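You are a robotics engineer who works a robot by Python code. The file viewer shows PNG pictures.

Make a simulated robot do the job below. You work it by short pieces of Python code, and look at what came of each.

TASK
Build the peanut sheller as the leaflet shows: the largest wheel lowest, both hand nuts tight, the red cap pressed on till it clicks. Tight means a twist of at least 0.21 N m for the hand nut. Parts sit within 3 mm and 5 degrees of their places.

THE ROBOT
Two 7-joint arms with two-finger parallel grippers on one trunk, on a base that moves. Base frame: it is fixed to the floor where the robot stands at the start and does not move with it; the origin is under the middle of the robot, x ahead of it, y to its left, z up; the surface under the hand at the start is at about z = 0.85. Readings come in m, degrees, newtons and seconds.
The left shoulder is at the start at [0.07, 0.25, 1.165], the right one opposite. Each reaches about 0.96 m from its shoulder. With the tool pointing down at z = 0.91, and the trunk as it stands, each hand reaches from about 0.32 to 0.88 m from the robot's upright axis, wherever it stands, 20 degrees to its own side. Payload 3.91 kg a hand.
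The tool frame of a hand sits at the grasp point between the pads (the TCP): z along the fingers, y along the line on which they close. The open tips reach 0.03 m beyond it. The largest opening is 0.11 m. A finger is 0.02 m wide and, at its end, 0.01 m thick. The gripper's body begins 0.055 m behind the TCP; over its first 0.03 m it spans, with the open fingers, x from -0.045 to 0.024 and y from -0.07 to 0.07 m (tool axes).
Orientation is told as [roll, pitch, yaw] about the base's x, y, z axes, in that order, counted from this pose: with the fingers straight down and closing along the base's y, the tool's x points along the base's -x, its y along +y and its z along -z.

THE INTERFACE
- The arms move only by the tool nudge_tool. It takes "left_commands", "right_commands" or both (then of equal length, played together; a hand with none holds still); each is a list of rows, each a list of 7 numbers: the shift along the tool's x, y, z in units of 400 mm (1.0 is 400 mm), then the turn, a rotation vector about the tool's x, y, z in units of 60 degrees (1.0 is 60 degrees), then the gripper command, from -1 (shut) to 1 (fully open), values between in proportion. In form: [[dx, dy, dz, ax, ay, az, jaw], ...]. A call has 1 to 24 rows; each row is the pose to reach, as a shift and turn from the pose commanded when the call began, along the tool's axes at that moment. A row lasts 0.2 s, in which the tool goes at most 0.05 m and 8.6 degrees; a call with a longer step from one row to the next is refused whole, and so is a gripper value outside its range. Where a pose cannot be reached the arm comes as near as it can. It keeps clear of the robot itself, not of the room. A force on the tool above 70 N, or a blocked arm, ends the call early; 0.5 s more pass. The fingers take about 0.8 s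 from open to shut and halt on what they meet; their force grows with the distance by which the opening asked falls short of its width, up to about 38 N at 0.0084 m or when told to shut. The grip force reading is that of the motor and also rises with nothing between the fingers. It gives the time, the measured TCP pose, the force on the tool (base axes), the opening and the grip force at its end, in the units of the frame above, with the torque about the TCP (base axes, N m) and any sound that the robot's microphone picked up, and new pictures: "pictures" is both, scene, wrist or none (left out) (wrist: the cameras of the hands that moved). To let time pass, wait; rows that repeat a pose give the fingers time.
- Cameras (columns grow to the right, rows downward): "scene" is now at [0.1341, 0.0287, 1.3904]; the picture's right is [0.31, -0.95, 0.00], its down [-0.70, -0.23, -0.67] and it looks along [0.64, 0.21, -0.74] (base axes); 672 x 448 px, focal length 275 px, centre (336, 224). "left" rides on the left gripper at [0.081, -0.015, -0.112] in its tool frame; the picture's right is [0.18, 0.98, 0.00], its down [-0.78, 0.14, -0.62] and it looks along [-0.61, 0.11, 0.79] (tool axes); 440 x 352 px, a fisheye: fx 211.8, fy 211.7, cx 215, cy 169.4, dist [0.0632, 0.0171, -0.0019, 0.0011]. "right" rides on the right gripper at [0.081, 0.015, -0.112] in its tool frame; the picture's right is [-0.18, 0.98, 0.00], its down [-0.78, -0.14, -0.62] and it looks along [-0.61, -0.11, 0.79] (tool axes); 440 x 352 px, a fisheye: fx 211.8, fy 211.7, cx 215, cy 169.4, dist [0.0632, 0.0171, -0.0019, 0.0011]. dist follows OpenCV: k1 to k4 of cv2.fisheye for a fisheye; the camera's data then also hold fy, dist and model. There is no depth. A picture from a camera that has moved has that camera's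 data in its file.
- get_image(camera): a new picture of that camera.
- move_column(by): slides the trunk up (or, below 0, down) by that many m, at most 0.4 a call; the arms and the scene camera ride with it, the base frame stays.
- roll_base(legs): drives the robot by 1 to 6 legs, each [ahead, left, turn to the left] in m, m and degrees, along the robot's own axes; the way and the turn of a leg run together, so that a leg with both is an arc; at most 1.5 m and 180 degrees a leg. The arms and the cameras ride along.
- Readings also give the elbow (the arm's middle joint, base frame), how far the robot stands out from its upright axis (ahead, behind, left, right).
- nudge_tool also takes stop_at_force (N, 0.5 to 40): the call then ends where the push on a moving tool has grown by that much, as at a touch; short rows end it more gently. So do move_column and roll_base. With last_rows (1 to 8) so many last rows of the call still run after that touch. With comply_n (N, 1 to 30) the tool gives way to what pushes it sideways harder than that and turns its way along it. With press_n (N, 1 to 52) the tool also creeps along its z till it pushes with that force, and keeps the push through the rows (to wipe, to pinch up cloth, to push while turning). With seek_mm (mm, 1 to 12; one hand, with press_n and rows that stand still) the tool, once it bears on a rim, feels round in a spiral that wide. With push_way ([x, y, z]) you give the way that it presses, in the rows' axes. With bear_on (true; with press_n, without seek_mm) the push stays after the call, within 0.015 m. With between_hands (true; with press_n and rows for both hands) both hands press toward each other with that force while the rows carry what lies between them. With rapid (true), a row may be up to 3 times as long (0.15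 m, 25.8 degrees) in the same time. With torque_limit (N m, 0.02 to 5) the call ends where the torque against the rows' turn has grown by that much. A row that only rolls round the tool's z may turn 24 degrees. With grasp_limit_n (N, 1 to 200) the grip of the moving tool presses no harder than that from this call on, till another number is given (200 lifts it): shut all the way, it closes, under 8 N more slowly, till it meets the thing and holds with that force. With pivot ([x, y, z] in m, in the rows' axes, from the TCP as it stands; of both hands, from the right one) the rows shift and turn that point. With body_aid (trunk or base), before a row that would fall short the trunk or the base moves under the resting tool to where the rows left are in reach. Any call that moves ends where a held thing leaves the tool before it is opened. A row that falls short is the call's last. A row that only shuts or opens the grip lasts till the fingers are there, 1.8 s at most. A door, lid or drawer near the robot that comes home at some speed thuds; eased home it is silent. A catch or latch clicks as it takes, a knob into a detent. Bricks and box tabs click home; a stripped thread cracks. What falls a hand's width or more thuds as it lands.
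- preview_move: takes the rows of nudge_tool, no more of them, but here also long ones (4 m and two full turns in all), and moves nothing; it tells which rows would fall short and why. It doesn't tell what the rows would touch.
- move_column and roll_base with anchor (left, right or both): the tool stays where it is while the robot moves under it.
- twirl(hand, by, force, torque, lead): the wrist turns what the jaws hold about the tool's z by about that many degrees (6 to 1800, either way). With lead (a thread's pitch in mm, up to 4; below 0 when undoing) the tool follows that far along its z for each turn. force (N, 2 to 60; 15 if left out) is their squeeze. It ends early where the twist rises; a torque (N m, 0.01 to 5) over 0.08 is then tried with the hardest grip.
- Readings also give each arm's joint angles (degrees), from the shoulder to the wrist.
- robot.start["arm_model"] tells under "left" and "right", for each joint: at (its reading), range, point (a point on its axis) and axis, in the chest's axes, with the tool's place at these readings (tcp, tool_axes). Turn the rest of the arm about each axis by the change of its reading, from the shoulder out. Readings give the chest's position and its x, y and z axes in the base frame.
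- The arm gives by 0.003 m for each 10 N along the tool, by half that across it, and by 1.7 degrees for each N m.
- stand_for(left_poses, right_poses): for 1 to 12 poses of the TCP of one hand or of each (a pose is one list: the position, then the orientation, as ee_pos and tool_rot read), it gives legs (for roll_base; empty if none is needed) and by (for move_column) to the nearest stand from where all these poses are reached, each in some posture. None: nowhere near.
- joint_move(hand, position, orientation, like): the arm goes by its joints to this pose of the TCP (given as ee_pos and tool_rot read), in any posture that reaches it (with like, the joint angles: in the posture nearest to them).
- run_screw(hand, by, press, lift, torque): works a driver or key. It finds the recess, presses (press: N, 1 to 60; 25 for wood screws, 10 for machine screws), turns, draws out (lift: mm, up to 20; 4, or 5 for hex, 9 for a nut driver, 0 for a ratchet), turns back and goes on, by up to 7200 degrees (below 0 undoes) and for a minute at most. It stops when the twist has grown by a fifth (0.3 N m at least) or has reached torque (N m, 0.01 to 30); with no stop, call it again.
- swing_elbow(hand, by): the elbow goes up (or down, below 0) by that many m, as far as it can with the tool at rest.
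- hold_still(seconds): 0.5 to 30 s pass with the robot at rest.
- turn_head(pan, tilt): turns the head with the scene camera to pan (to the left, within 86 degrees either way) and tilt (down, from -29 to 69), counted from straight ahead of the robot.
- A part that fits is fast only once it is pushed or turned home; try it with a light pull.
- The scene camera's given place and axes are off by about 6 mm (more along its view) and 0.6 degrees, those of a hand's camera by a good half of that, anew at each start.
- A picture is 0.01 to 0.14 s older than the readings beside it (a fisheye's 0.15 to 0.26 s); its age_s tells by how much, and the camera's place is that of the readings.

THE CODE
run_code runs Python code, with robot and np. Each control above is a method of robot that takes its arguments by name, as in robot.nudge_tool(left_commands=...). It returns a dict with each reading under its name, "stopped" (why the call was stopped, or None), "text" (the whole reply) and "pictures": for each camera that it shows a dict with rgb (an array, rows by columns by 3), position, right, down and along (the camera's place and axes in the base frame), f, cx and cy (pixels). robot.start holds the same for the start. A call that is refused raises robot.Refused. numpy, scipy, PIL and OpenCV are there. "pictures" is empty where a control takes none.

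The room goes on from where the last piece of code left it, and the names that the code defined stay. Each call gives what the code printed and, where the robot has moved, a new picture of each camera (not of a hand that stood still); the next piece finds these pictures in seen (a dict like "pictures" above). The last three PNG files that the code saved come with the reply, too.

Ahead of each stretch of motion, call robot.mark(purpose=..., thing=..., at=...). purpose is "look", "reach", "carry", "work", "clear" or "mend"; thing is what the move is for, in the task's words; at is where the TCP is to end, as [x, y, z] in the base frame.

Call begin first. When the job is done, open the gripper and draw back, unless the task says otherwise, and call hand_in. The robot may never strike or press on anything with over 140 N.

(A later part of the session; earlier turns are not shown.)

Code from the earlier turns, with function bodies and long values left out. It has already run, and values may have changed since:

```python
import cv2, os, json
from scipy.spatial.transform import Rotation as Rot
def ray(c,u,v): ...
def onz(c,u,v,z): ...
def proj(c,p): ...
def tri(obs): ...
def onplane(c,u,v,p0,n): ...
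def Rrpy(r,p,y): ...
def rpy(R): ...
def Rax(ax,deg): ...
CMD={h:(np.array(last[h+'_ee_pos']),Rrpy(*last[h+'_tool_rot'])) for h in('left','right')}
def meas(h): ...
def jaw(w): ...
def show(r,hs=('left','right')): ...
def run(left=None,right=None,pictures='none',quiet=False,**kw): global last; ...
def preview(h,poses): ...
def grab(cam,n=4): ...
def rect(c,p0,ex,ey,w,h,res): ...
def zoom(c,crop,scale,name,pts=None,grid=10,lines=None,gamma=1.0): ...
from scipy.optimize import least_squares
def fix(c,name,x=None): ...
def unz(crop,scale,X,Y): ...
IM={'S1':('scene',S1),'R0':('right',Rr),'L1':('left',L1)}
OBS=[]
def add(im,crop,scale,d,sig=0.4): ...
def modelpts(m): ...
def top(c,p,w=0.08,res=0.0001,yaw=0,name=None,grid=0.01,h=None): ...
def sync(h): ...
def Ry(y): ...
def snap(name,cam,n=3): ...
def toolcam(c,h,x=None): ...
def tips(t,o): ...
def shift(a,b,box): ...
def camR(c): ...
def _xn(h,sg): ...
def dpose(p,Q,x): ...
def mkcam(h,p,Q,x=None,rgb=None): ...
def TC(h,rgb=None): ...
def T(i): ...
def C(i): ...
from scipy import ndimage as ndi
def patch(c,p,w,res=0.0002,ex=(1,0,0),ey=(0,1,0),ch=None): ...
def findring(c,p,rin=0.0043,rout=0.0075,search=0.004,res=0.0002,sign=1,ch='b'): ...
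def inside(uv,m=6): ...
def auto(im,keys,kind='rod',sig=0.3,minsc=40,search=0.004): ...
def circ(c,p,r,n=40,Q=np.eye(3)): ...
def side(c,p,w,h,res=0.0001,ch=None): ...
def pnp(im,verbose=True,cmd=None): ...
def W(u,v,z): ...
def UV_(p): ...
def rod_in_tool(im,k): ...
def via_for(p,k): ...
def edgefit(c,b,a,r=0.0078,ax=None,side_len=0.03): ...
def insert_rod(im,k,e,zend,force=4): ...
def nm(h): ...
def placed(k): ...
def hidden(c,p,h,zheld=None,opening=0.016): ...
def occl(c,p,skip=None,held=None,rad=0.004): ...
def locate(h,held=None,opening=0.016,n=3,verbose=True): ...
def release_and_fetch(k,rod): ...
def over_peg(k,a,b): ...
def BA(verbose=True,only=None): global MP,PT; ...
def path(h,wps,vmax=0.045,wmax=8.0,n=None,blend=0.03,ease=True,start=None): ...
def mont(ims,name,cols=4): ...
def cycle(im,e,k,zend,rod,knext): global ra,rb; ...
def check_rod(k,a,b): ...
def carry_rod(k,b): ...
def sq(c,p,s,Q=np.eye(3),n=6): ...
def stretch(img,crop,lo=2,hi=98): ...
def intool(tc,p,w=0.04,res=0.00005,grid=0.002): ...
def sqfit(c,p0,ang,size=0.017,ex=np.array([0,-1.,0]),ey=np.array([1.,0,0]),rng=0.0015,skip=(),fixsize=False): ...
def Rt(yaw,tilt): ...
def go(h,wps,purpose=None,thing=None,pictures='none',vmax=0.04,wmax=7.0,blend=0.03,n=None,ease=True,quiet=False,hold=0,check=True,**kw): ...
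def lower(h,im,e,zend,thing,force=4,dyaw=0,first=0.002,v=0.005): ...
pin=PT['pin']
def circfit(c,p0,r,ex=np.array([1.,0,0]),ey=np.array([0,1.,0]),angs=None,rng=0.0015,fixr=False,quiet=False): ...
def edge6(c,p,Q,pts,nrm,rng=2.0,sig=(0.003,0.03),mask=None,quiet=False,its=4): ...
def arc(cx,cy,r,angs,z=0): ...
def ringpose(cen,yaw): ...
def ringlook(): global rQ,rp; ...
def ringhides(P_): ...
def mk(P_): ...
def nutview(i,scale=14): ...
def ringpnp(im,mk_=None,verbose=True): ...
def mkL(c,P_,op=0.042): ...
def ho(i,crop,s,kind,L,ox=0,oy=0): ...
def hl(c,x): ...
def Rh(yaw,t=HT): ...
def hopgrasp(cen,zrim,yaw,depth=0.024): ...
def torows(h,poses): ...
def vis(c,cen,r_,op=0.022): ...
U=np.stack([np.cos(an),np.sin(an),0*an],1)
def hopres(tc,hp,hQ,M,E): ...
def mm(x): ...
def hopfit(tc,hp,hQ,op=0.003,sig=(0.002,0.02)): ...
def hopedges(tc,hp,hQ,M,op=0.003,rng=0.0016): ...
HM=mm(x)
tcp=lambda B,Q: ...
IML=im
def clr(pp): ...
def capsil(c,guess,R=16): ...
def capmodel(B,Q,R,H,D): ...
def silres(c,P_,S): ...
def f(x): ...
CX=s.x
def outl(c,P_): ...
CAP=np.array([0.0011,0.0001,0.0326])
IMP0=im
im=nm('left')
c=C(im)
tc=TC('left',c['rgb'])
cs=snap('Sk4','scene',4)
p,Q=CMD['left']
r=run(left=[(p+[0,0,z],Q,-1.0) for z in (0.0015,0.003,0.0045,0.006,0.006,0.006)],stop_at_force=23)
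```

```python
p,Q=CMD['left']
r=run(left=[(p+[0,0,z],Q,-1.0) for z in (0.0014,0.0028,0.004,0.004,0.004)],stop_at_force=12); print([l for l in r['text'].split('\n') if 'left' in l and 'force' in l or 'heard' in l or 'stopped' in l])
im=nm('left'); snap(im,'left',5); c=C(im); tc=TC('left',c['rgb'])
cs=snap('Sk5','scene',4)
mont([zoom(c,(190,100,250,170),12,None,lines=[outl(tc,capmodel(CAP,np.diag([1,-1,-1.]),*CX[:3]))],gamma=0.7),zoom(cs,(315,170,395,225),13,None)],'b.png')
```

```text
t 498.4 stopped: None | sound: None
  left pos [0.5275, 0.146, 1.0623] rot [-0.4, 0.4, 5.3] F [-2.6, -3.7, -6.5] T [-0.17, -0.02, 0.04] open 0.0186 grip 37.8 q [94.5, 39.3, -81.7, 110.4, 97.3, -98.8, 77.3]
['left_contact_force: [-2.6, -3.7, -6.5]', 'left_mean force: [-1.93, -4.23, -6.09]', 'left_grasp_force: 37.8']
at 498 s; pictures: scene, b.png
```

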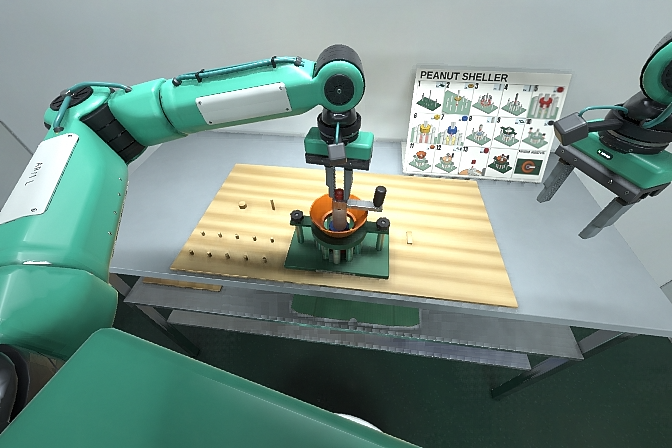

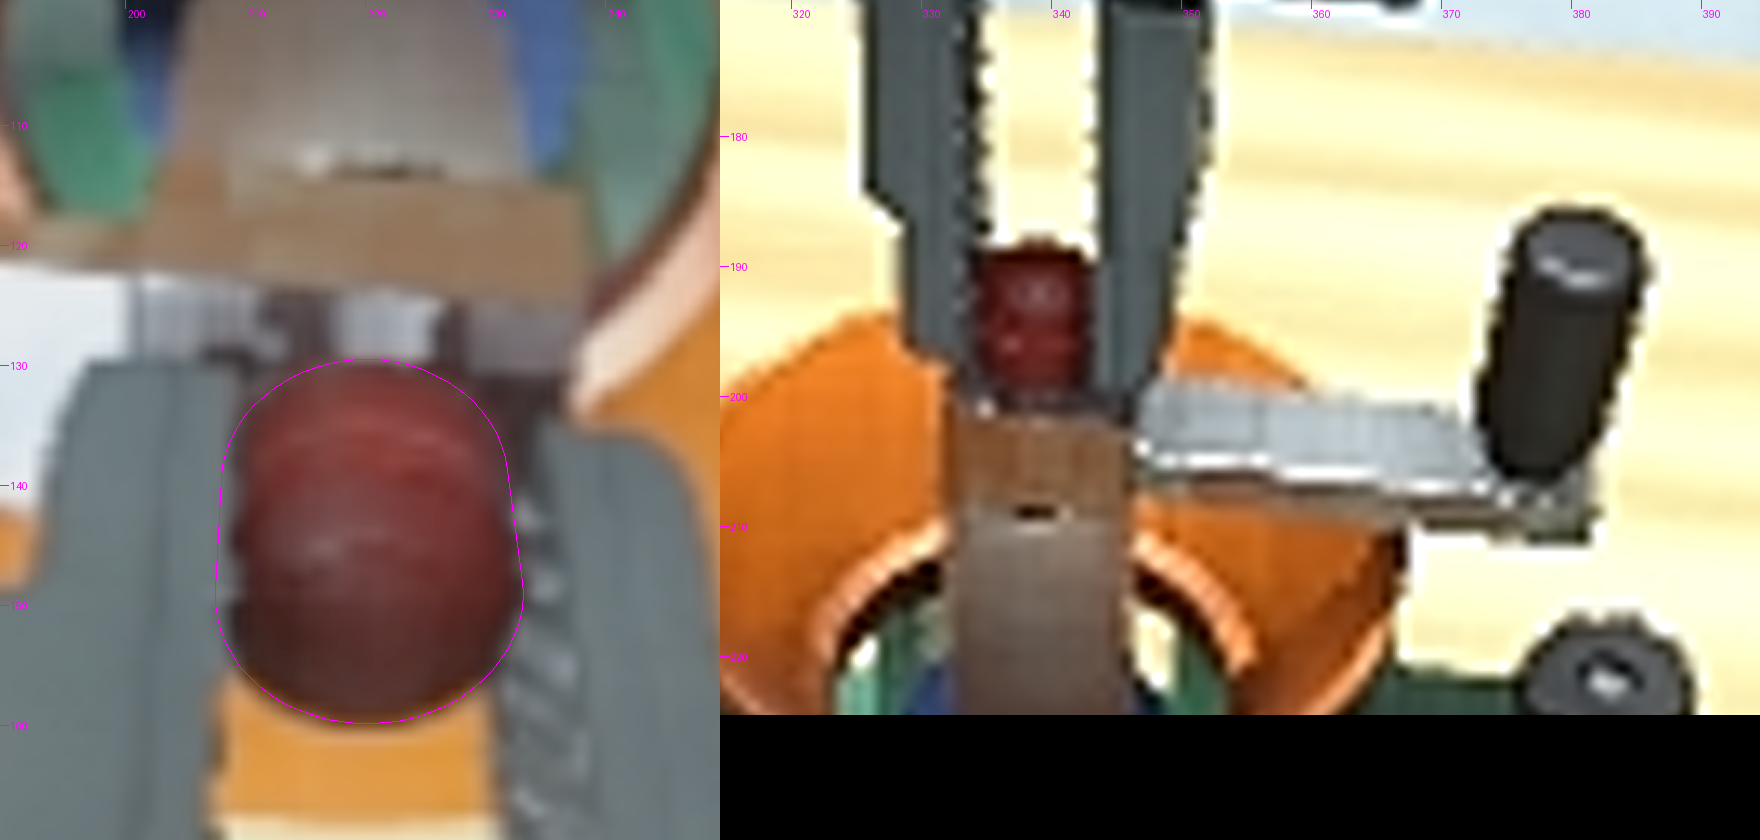

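```python
IMPULL=im
p,Q=CMD['left']
robot.mark(purpose='clear',thing='red cap',at=[0.46,0.34,1.15])
r=run(left=[(p+[0,0,-0.002],Q,-1.0),(p+[0,0,-0.002],Q,jaw(0.034)),(p+[0,0,-0.002],Q,jaw(0.036))])
CMD['left']=meas('left'); p,Q=CMD['left']
r=go('left',[(p+[0,0,0.06],None,jaw(0.045)),(np.array([0.46,0.34,1.15]),Rh(25,18),jaw(0.07))],'clear','red cap',vmax=0.035,blend=0.025,ease='soft',hold=1)
im=nm('left'); snap(im,'left',6); c=C(im); IMF=im
cs=snap('Sf','scene',6)
zoom(c,(40,0,260,170),7,'a.png',pts=[proj(c,PT[k]) for k in ('stL','stR','cFR','cFL','cNL','cNR','pin')],gamma=0.85)
zoom(cs,(270,170,410,290),9,'b.png',gamma=0.85)
```

```text
t 500.4 stopped: None | sound: None
  left pos [0.5296, 0.1445, 1.0625] rot [-0.2, -0.1, 5.3] F [0.0, -0.5, 0.7] T [0.01, 0.02, -0.02] open 0.036 grip 0.1 q [94.5, 39.1, -81.8, 110.3, 96.9, -98.8, 77.3]
t 503.1 stopped: None | sound: None
  left pos [0.4591, 0.3411, 1.1498] rot [-17.8, 0.1, 25.0] F [-0.2, 0.2, -0.2] T [-0.02, 0.01, -0.01] open 0.0698 grip 0.0 q [96.0, 75.0, -68.4, 119.5, 110.9, -95.6, 74.3]
  err mm [-0.9  1.1 -0.2] deg [ 0.14  0.18 -0.  ]
at 503 s; pictures: scene, left, a.png, b.png
```

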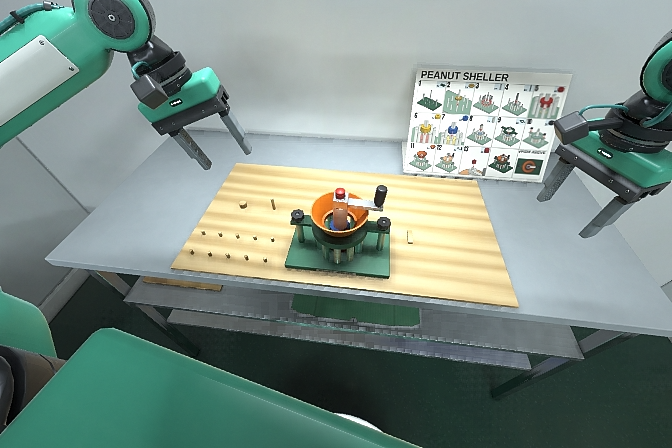

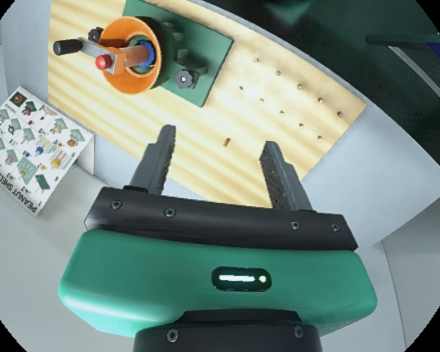

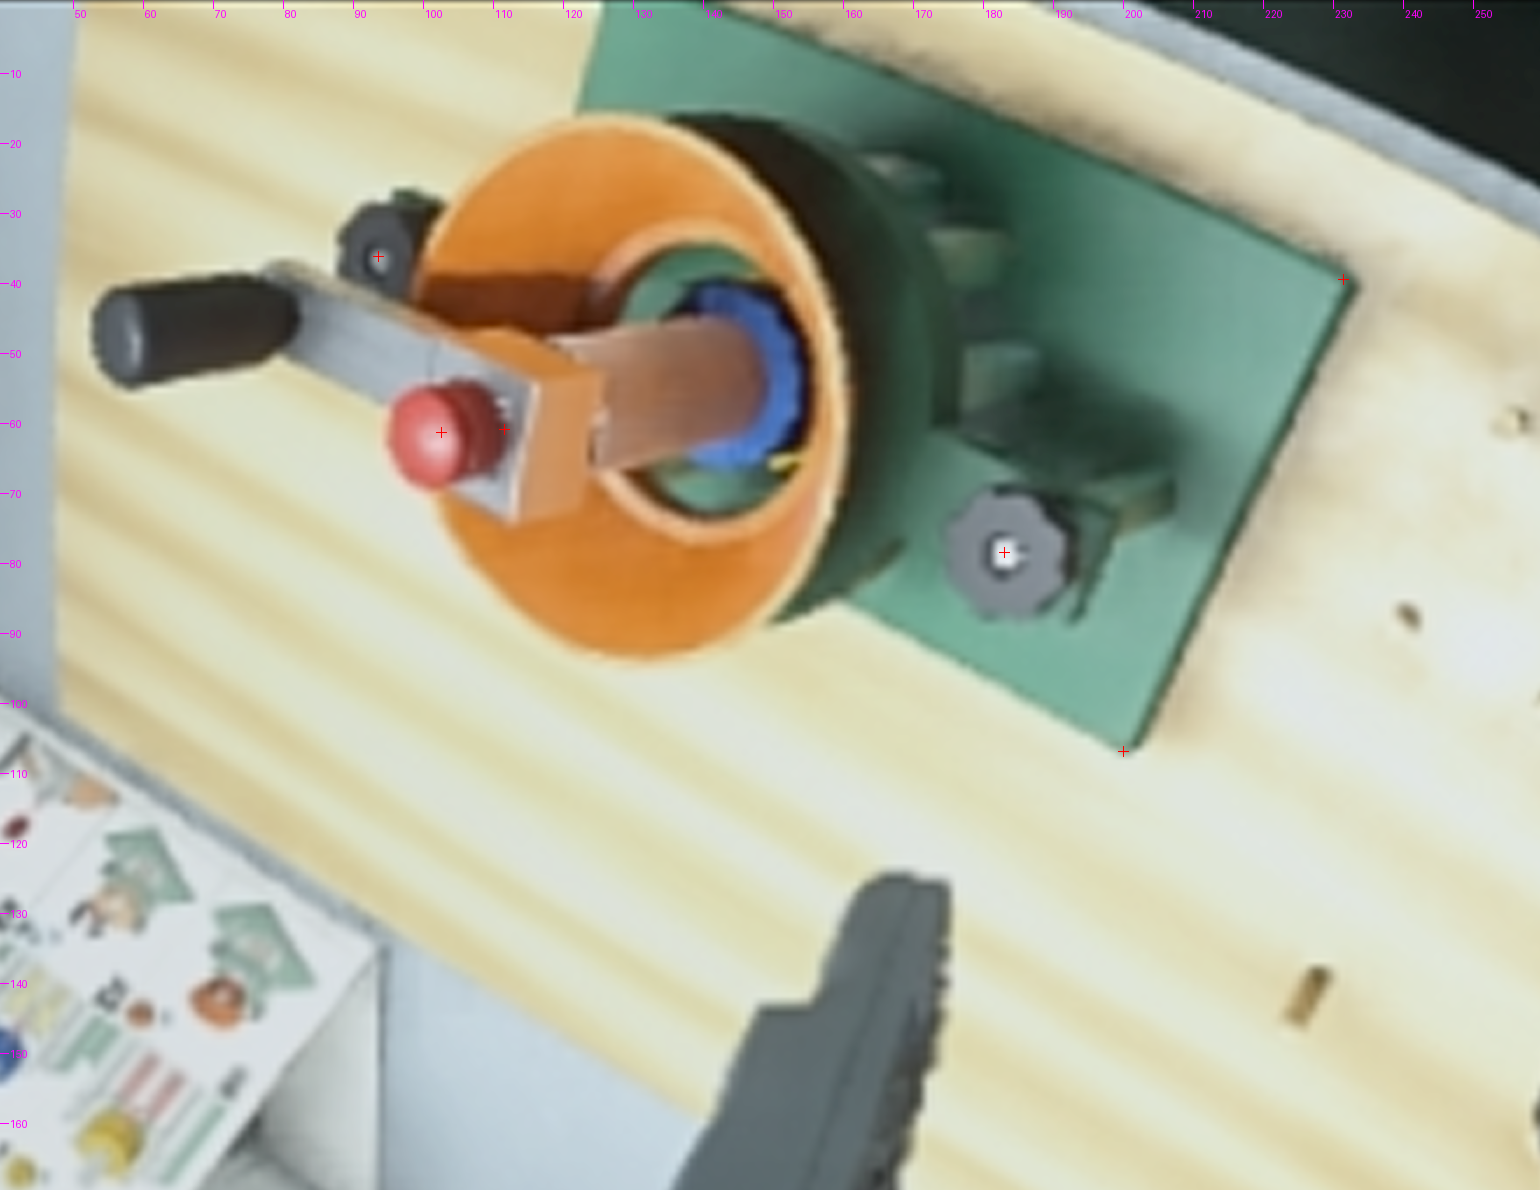

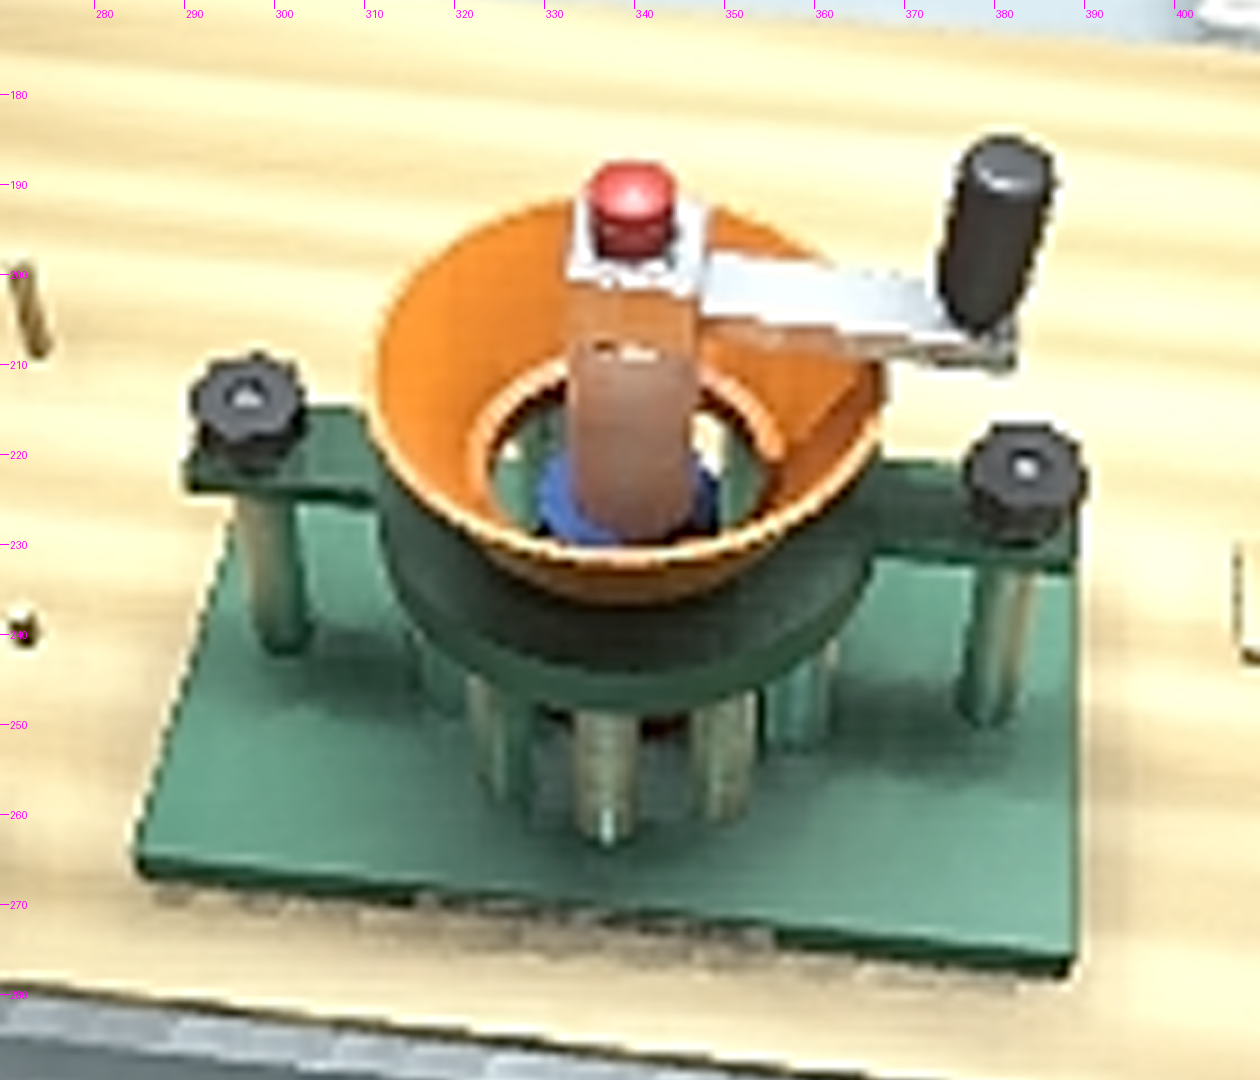

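```python
add(IMF,(40,0,260,170),7,{'stL':(1003,554),'stR':(378,258),'cNL':(1346,282),'cFL':(1124,754)},0.4); pnp(IMF)
cP=C(IMPULL)
mont([zoom(cP,(92,95,252,175),11,None,gamma=0.8)],'a.png')
mont([zoom(C(IMF),(48,28,133,80),20,None,gamma=0.8)],'b.png')
mont([zoom(C('L80'),(25,188,100,240),11,None),zoom(C('L90'),(12,0,92,52),11,None),zoom(C('L93'),(32,10,97,52),13,None),zoom(C('L85'),(372,0,440,72),8,None)],'c.png',2)
```

```text
L108 n 4 rms 0.20 dev [ 0.1 -0.6 -0.4] [-0.01  0.06  0.05] {} pose [0.4592 0.3405 1.1494] [-17.78   0.16  25.05]
at 503 s; pictures: a.png, b.png, c.png
```

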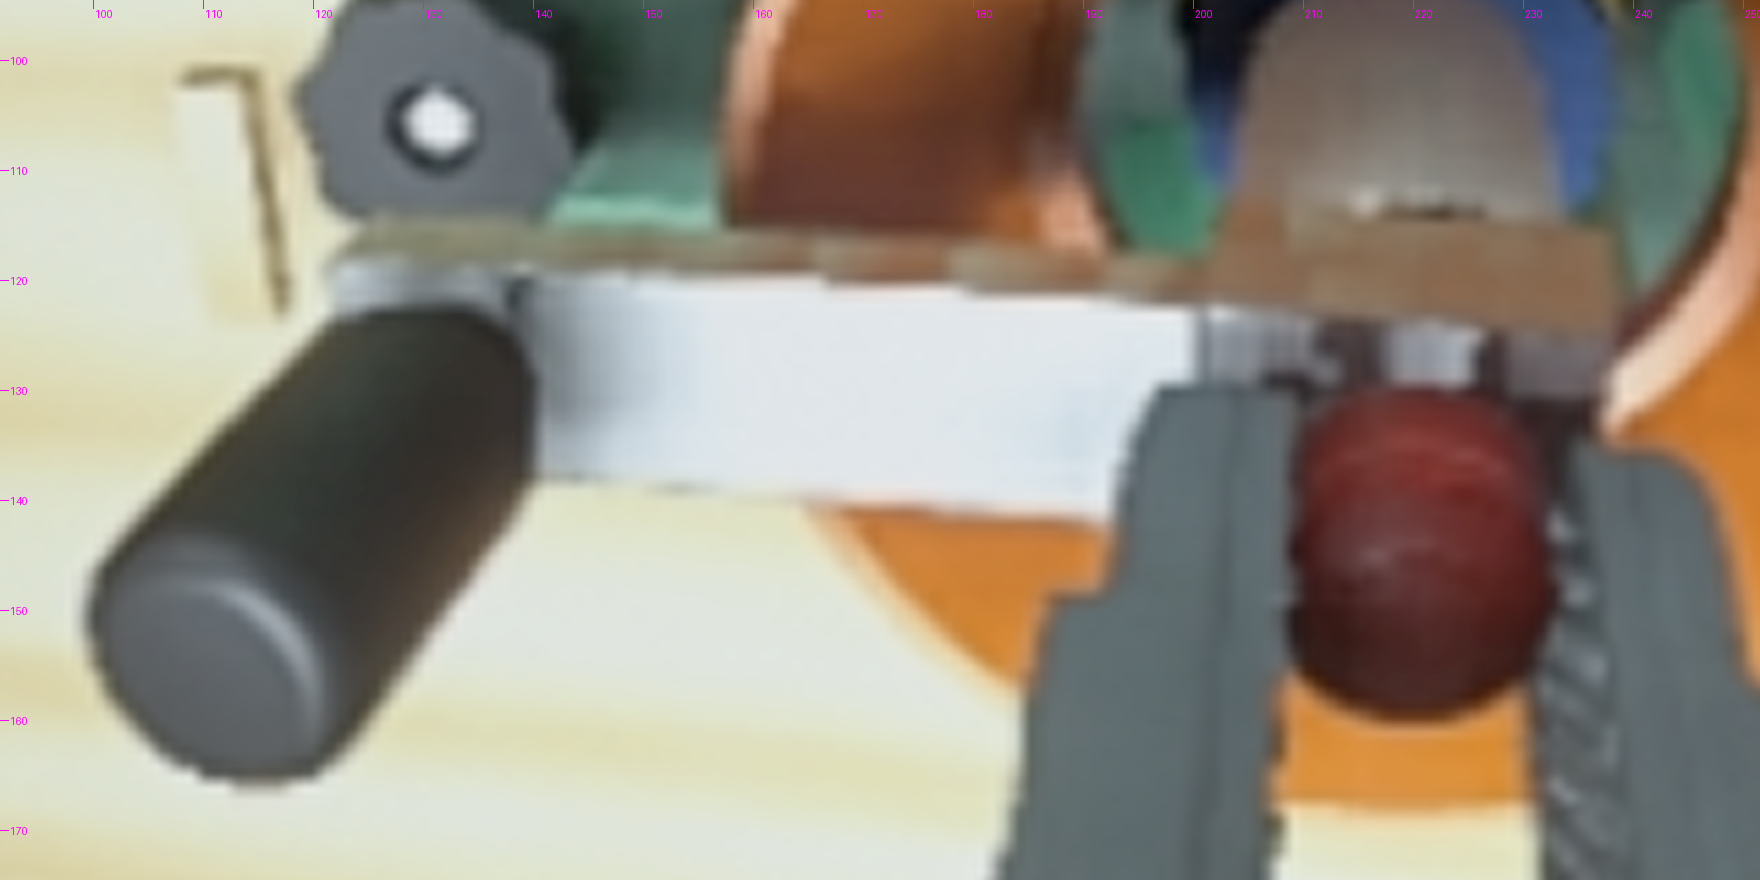

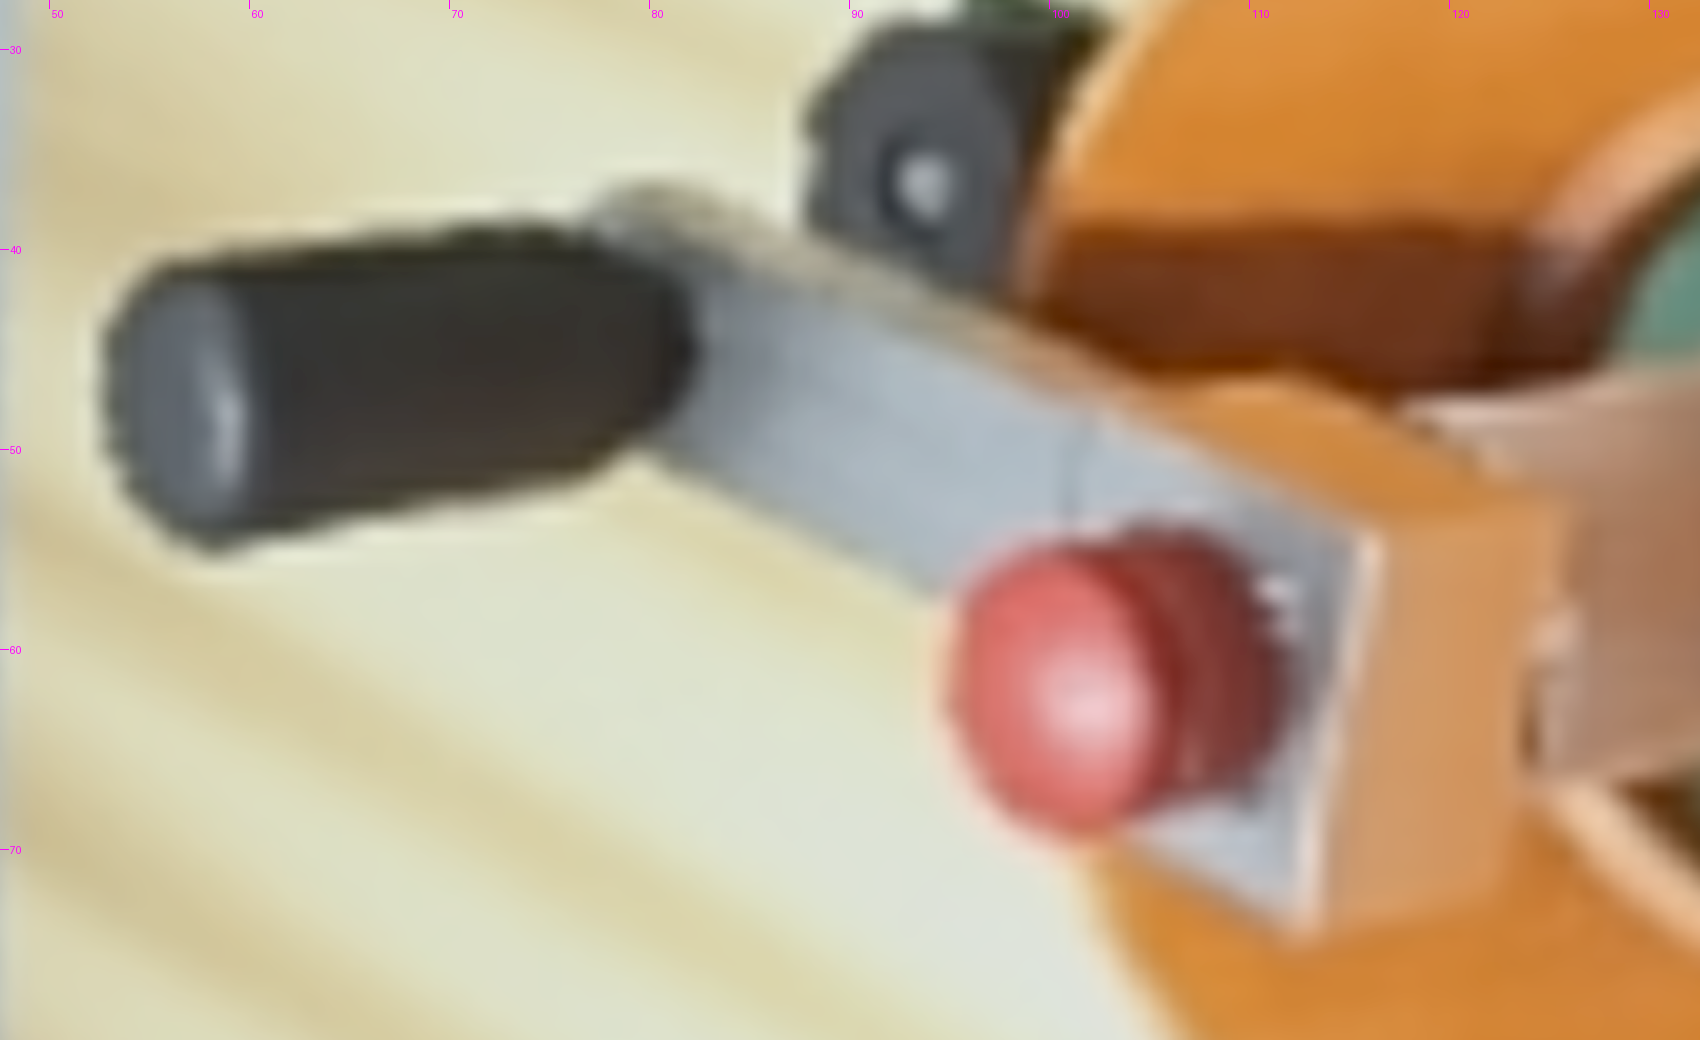

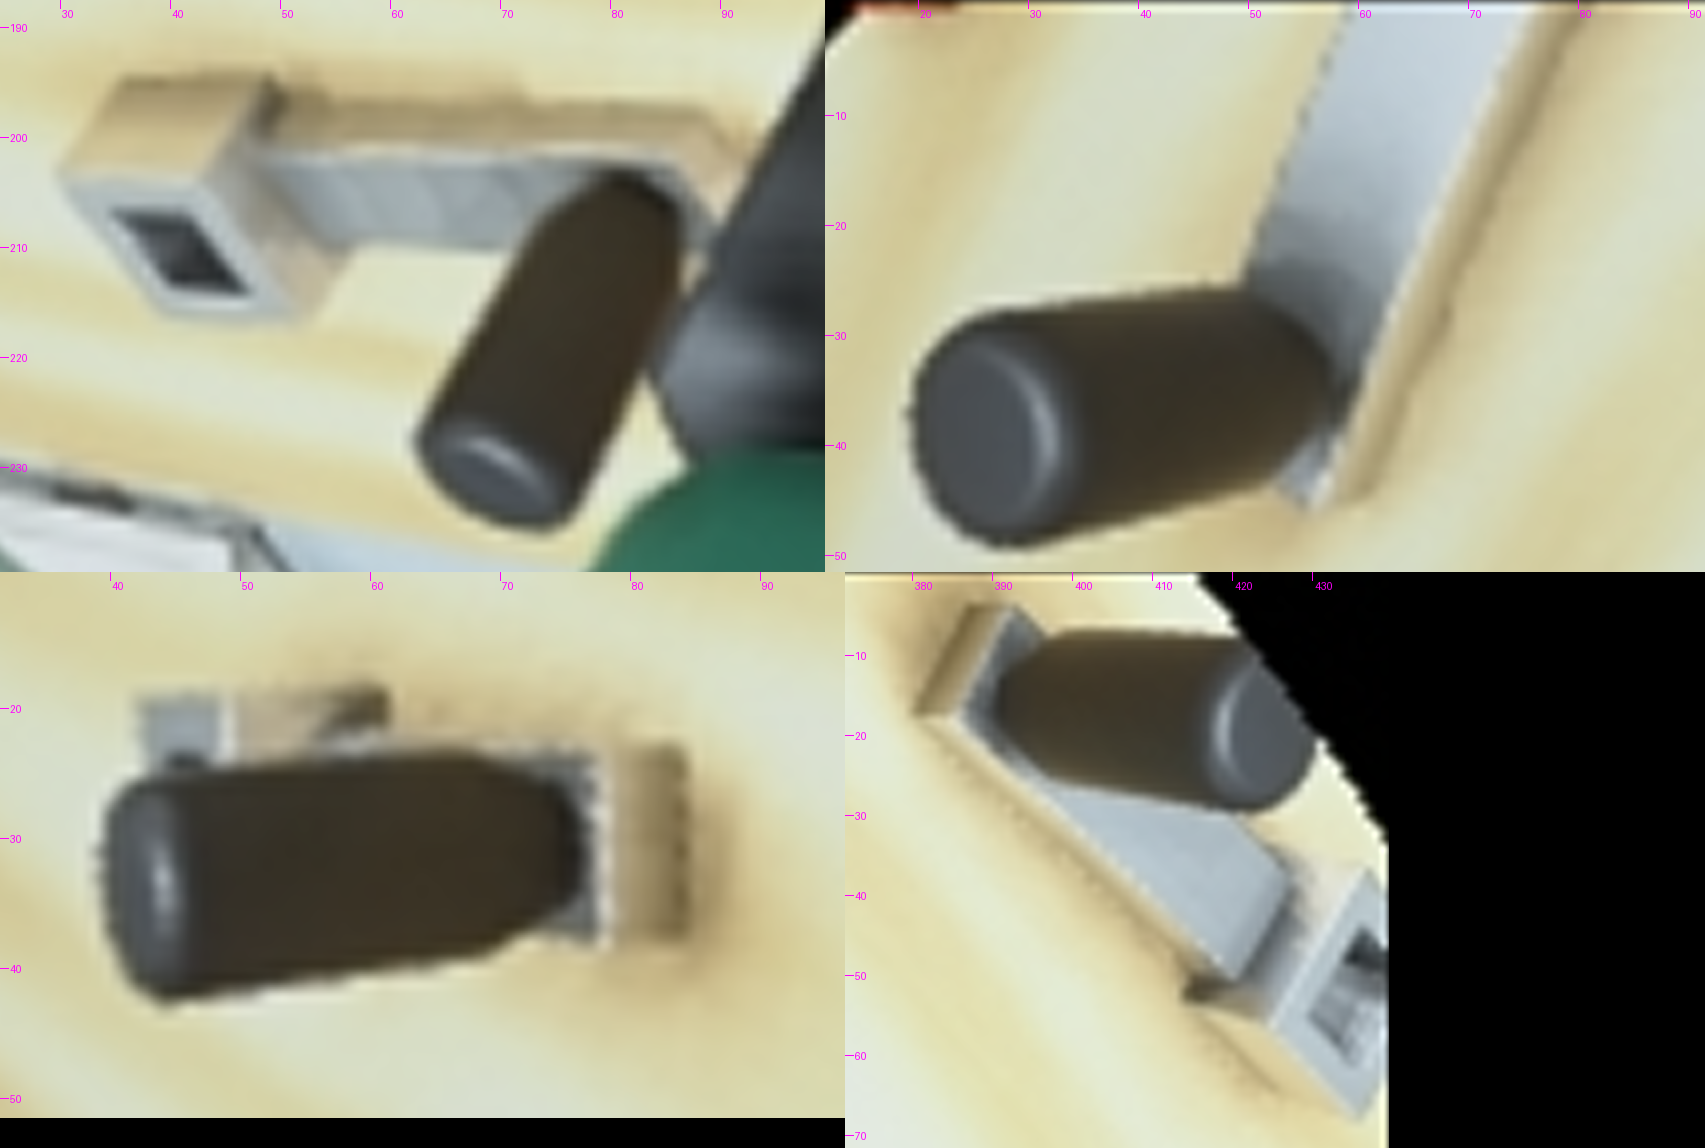

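```python
def track(i0,i1):
    ob=[o for o in OBS if o[0]==i0 and not o[1].startswith('rg')]; g0,g1=[cv2.cvtColor(IM[i][1]['rgb'],cv2.COLOR_RGB2GRAY) for i in(i0,i1)]
    q,st,_=cv2.calcOpticalFlowPyrLK(g0,g1,np.array([o[2:4] for o in ob],np.float32),None,winSize=(13,13),maxLevel=1)
    OBS[:]=[o for o in OBS if o[0]!=i1]
    for o,uv in zip(ob,q): OBS.append((i1,o[1],float(uv[0]),float(uv[1]),o[4]))
    pnp(i1)
track(IMP0,IMPULL)
KO=[]
def ko(i,crop,s,L,ox=0,oy=0):
    for k,(X,Y) in L: KO.append((i,k,np.array(unz(crop,s,X-ox,Y-oy))))
ko('L80',(25,188,0,0),11,[('h-+1',(57,175)),('h++1',(205,180)),('h+-1',(300,322)),('h--1',(165,315)),('h-+0',(122,77)),('h++0',(272,75)),('a++1',(670,152)),('a++0',(703,105))])
ko('L90',(12,0,0,0),11,[('a++1',(1318,512)),('a++0',(1372,495))],ox=825)
ko('L93',(32,10,0,0),13,[('a++1',(603,745)),('a+-1',(603,943)),('a++0',(688,745)),('a+-0',(688,940)),('h-+1',(138,697)),('h++1',(225,695))],oy=572)
ko('L85',(372,0,0,0),8,[('a+-1',(1010,608)),('a++1',(957,715)),('a+-0',(968,606)),('a++0',(916,714)),('h++1',(1270,1025)),('h+-1',(1368,870)),('h-+1',(1360,1118)),('h++0',(1184,997))],ox=845,oy=572)
ko(IMPULL,(92,95,0,0),11,[('h+-1',(1203,305)),('h--1',(1618,337)),('h--0',(1612,235)),('a+-1',(323,265)),('a+-0',(368,217))])
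ko(IMF,(48,28,0,0),20,[('h--1',(1380,537)),('h-+1',(1307,937)),('h+-1',(1100,412)),('h--0',(1575,500)),('h-+0',(1497,895)),('h+-0',(1295,375)),('a+-1',(590,205))])
def knobsil(i,crop,s,L,ox=0,oy=0):
    a=ndi.gaussian_filter(IM[i][1]['rgb'].astype(np.float32).mean(2),0.4); P_=np.array([unz(crop,s,X-ox,Y-oy) for X,Y in L]); out=[]
    for j in range(len(P_)-1):
        t=P_[j+1]-P_[j]; n=np.array([t[1],-t[0]])/np.linalg.norm(t)
        for f_ in np.arange(0,1,1.5/np.linalg.norm(t)):
            ds=np.arange(-2,2,0.05); uv=P_[j]+f_*t+ds[:,None]*n; pr=ndi.map_coordinates(a,uv.T[::-1],order=3); out.append(uv[np.abs(np.gradient(ndi.gaussian_filter1d(pr,5,mode='nearest'))).argmax()])
    return np.array(out)
KS={'L80':knobsil('L80',(25,188,0,0),11,[(505,265),(420,420),(418,460),(470,515),(540,533),(580,510),(630,400)]),
    'L90':knobsil('L90',(12,0,0,0),11,[(1200,287),(1000,308),(940,340),(908,410),(930,500),(1000,548),(1050,545),(1240,490)],ox=825),
    'L93':knobsil('L93',(32,10,0,0),13,[(125,790),(100,860),(115,960),(165,1005),(460,962)],oy=572),
    'L85':knobsil('L85',(372,0,0,0),8,[(1090,630),(1220,635)],ox=845,oy=572),
    IMPULL:knobsil(IMPULL,(92,95,0,0),11,[(310,335),(110,550),(85,620),(115,715),(200,778),(290,783),(350,750),(515,520)]),
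    IMF:knobsil(IMF,(48,28,0,0),20,[(520,222),(190,258),(125,300),(100,390),(135,500),(215,552),(560,490)])}
VV=list(KS); CK={i:C(i) for i in VV}
def kpt(k,m):
    sx=1 if k[1]=='+' else -1; sy=1 if k[2]=='+' else -1; up=int(k[3])
    return np.array([sx*m[0],sy*m[0],up*m[1]]) if k[0]=='h' else np.array([m[4],sy*m[2],up*m[3]])
def knobpts(m): return np.array([[m[6],0,0]+u*r_+[0,0,z] for r_,z in [(m[5],m[3])]+[(m[5]-m[8]+m[8]*np.cos(t),m[7]-m[8]+m[8]*np.sin(t)) for t in np.linspace(0,np.pi/2,5)] for u in U])
def kpose(x,i):
    if i in(IMPULL,IMF): return x[12:15],Rot.from_euler('xyz',x[15:18]).as_matrix()
    return np.array([x[9],x[10],0.8592]),Rot.from_euler('z',x[11]).as_matrix()
def f(x):
    out=[]
    for j,i in enumerate(VV):
        p_,Q_=kpose(x,i); d=x[18+2*j:20+2*j]*1000
        for i2,k,uv in KO:
            if i2==i: out.append((proj(CK[i],p_+Q_@kpt(k,x))+d-uv)/0.4)
        out.append(silres(CK[i],p_+knobpts(x)@Q_.T,KS[i]-d)/0.6); out.append(d/(0.3 if i in(IMPULL,IMF) else 1.0))
    return np.concatenate(out)
x0=np.array([0.0146,0.0188,0.009,0.007,0.087,0.01,0.077,0.0526,0.003,0.7508,0.0889,np.radians(108.5),0.527,0.145,1.008,0,0.05,np.radians(-77)]+[0]*12)
s=least_squares(f,x0,loss='soft_l1',x_scale=0.001); x=s.x; cov=np.linalg.inv(s.jac.T@s.jac); sd=np.sqrt(np.diag(cov))
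print('model',np.round(x[:9]*1e3,1),'rms',np.sqrt(np.mean(s.fun**2))); print('hub bottom',x[12:15],'+-',sd[12:15]*1e3,'rpy',np.degrees(x[15:18]),'+-',np.degrees(sd[15:18])); print(np.round(x[18:]*1e3,1)); KX=x
def kl(i):
    p_,Q_=kpose(x,i); c_=CK[i]; return [outl(c_,p_+knobpts(x)@Q_.T),sq(c_,p_,2*x[0],Q_),sq(c_,p_+Q_@[0,0,x[1]],2*x[0],Q_),proj(c_,p_+np.array([[x[0],x[2],x[3]],[x[4],x[2],x[3]],[x[4],-x[2],x[3]],[x[0],-x[2],x[3]]])@Q_.T)]
mont([zoom(CK[IMPULL],(92,95,252,175),9,None,gamma=0.8,lines=kl(IMPULL)),zoom(CK[IMF],(48,28,133,80),15,None,gamma=0.8,lines=kl(IMF))],'a.png',1)
```

```text
L107 n 5 rms 0.29 dev [-0.4 -0.3  0.4] [-0.01 -0.08 -0.02] {} pose [0.5271 0.1457 1.0627] [-0.41  0.32  5.28]
model [14.6 19.2  9.3  9.4 87.8 10.7 77.3 54.3  3.2] rms 0.44114061126245135
hub bottom [0.527  0.1461 1.0086] +- [0.4481 0.3442 0.6417] rpy [  0.2385   4.2045 -77.7804] +- [0.4655 0.3698 0.2288]
[ 0.4  0.3 -0.3  0.1  0.4  0.  -0.9  0.5 -0.1 -0.   0.2  0.2]
at 503 s; pictures: a.png
```

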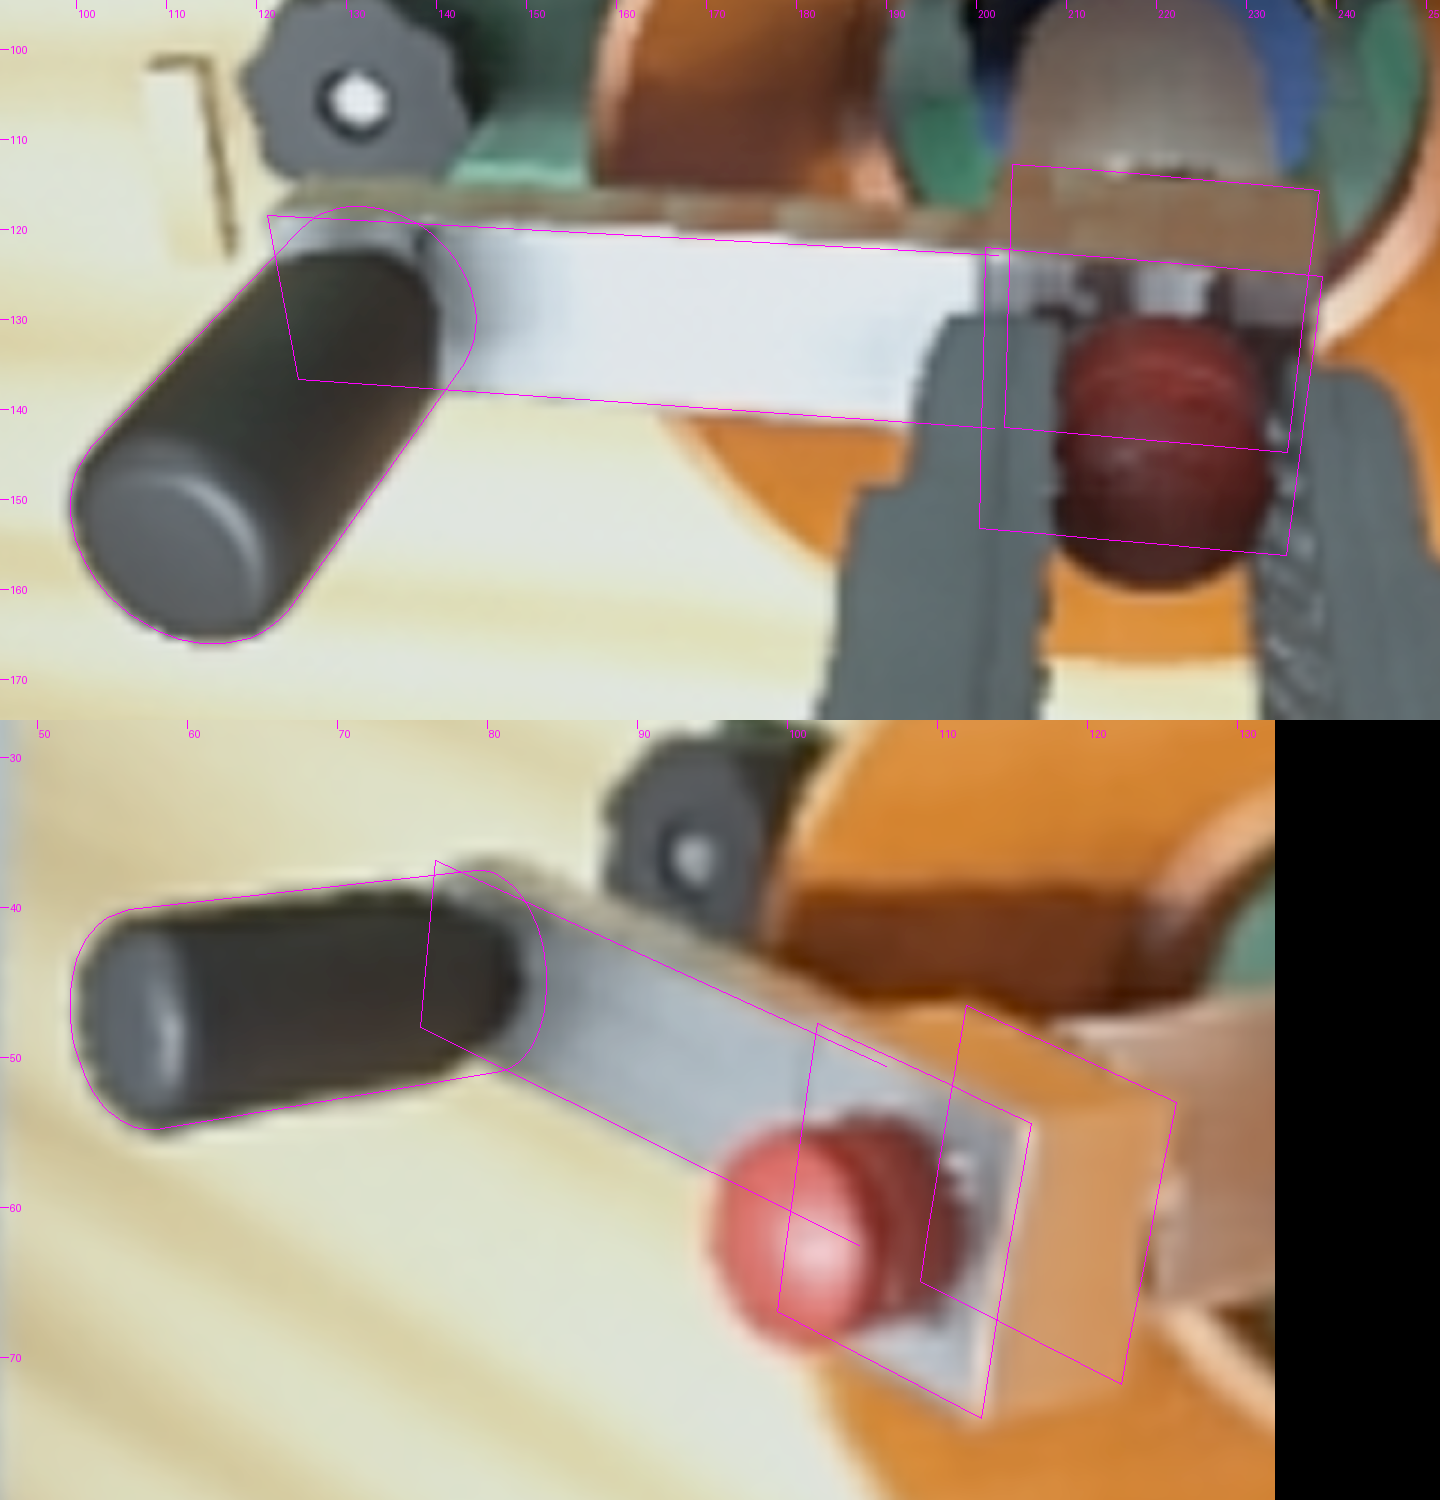

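```python
def hopE(c,B,Q,h,rng=0.002):
    a=ndi.gaussian_filter(c['rgb'].astype(np.float32),(0.4,0.4,0)); G=np.log(a[...,1]+15); S=np.log(a[...,2]+15)-np.log(a[...,0]+15); out=[]
    cam=c['position']-B; cd=cam[:2]/np.linalg.norm(cam[:2])
    occ=np.concatenate([proj(c,np.array([[*pin[:2],z] for z in np.linspace(0.96,1.045,20)])),proj(c,np.array([KX[12:15]+[0.0,0,0.009]+t*np.array([0.21,-0.977,0]) for t in np.linspace(0,0.09,15)]))])
    rad=212*0.021/np.linalg.norm(c['position']-pin)
    for k,img,sg,f0,f1 in (('ri',G,1,-1,0.97),('lo',G,-1,-1,0.7)):
        r_,z=HM[k]
        for u in U:
            if not f0<=u[:2]@cd<=f1: continue
            P0=B+Q@(u*r_+[0,0,z]); uv0=proj(c,P0)
            if hidden(c,P0,h,opening=0.025) or not inside(uv0,3) or np.linalg.norm(occ-uv0,axis=1).min()<rad: continue
            ds=np.arange(-rng,rng+1e-6,0.00005); uv=proj(c,P0+ds[:,None]*(Q@u)); pr=ndi.map_coordinates(img,uv.T[::-1],order=3); gr=sg*np.gradient(ndi.gaussian_filter1d(pr,4,mode='nearest')); j=gr.argmax()
            if 2<j<len(ds)-3: out.append((k,u,uv[j]))
    return out
VS=[('L103','left'),(IMPULL,'left'),('R99','right'),('R100','right'),(IMF,'left'),(IML,'left')]; xx=np.zeros(6); B0=np.array([*pin[:2],0.9436])
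for it in range(3):
    EE=[hopE(C(i),*dpose(B0,np.eye(3),xx),h) for i,h in VS]; CV=[C(i) for i,h in VS]
    s=least_squares(lambda x:np.concatenate([hopres(c_,*dpose(B0,np.eye(3),x),HM,E)/0.4 for c_,E in zip(CV,EE)]+[[x[5]*100]]),xx,loss='soft_l1',x_scale=0.001); xx=s.x
print('hopper off the pin mm',np.round(xx[:3]*1e3,2),'tilt',np.round(np.degrees(xx[3:5]),2),[len(E) for E in EE],'rms',0.4*np.sqrt(np.mean(s.fun**2)))
Bh,Qh_=dpose(B0,np.eye(3),xx)
cF=C(IMF); cb=np.array([*pin[:2],1.030])
mont([zoom(cF,(80,5,205,100),8,None,gamma=0.8,lines=[circ(cF,Bh+Qh_@[0,0,HM[k][1]],HM[k][0],n=100,Q=Qh_) for k in('ri','lo')]+[outl(cF,capmodel(cb,np.eye(3),*CX[:3]))]),
      zoom(C('R100'),(130,40,285,180),6,None,gamma=0.9,lines=[circ(C('R100'),Bh+Qh_@[0,0,HM[k][1]],HM[k][0],n=100,Q=Qh_) for k in('ri','lo')])],'a.png',2)
zoom(IM['Sf'][1],(400,60,580,190),8,'b.png')
```

```text
hopper off the pin mm [-0.32  1.73  0.76] tilt [0.49 0.49] [47, 47, 60, 58, 77, 79] rms 0.6376141968424923
at 503 s; pictures: a.png, b.png
```

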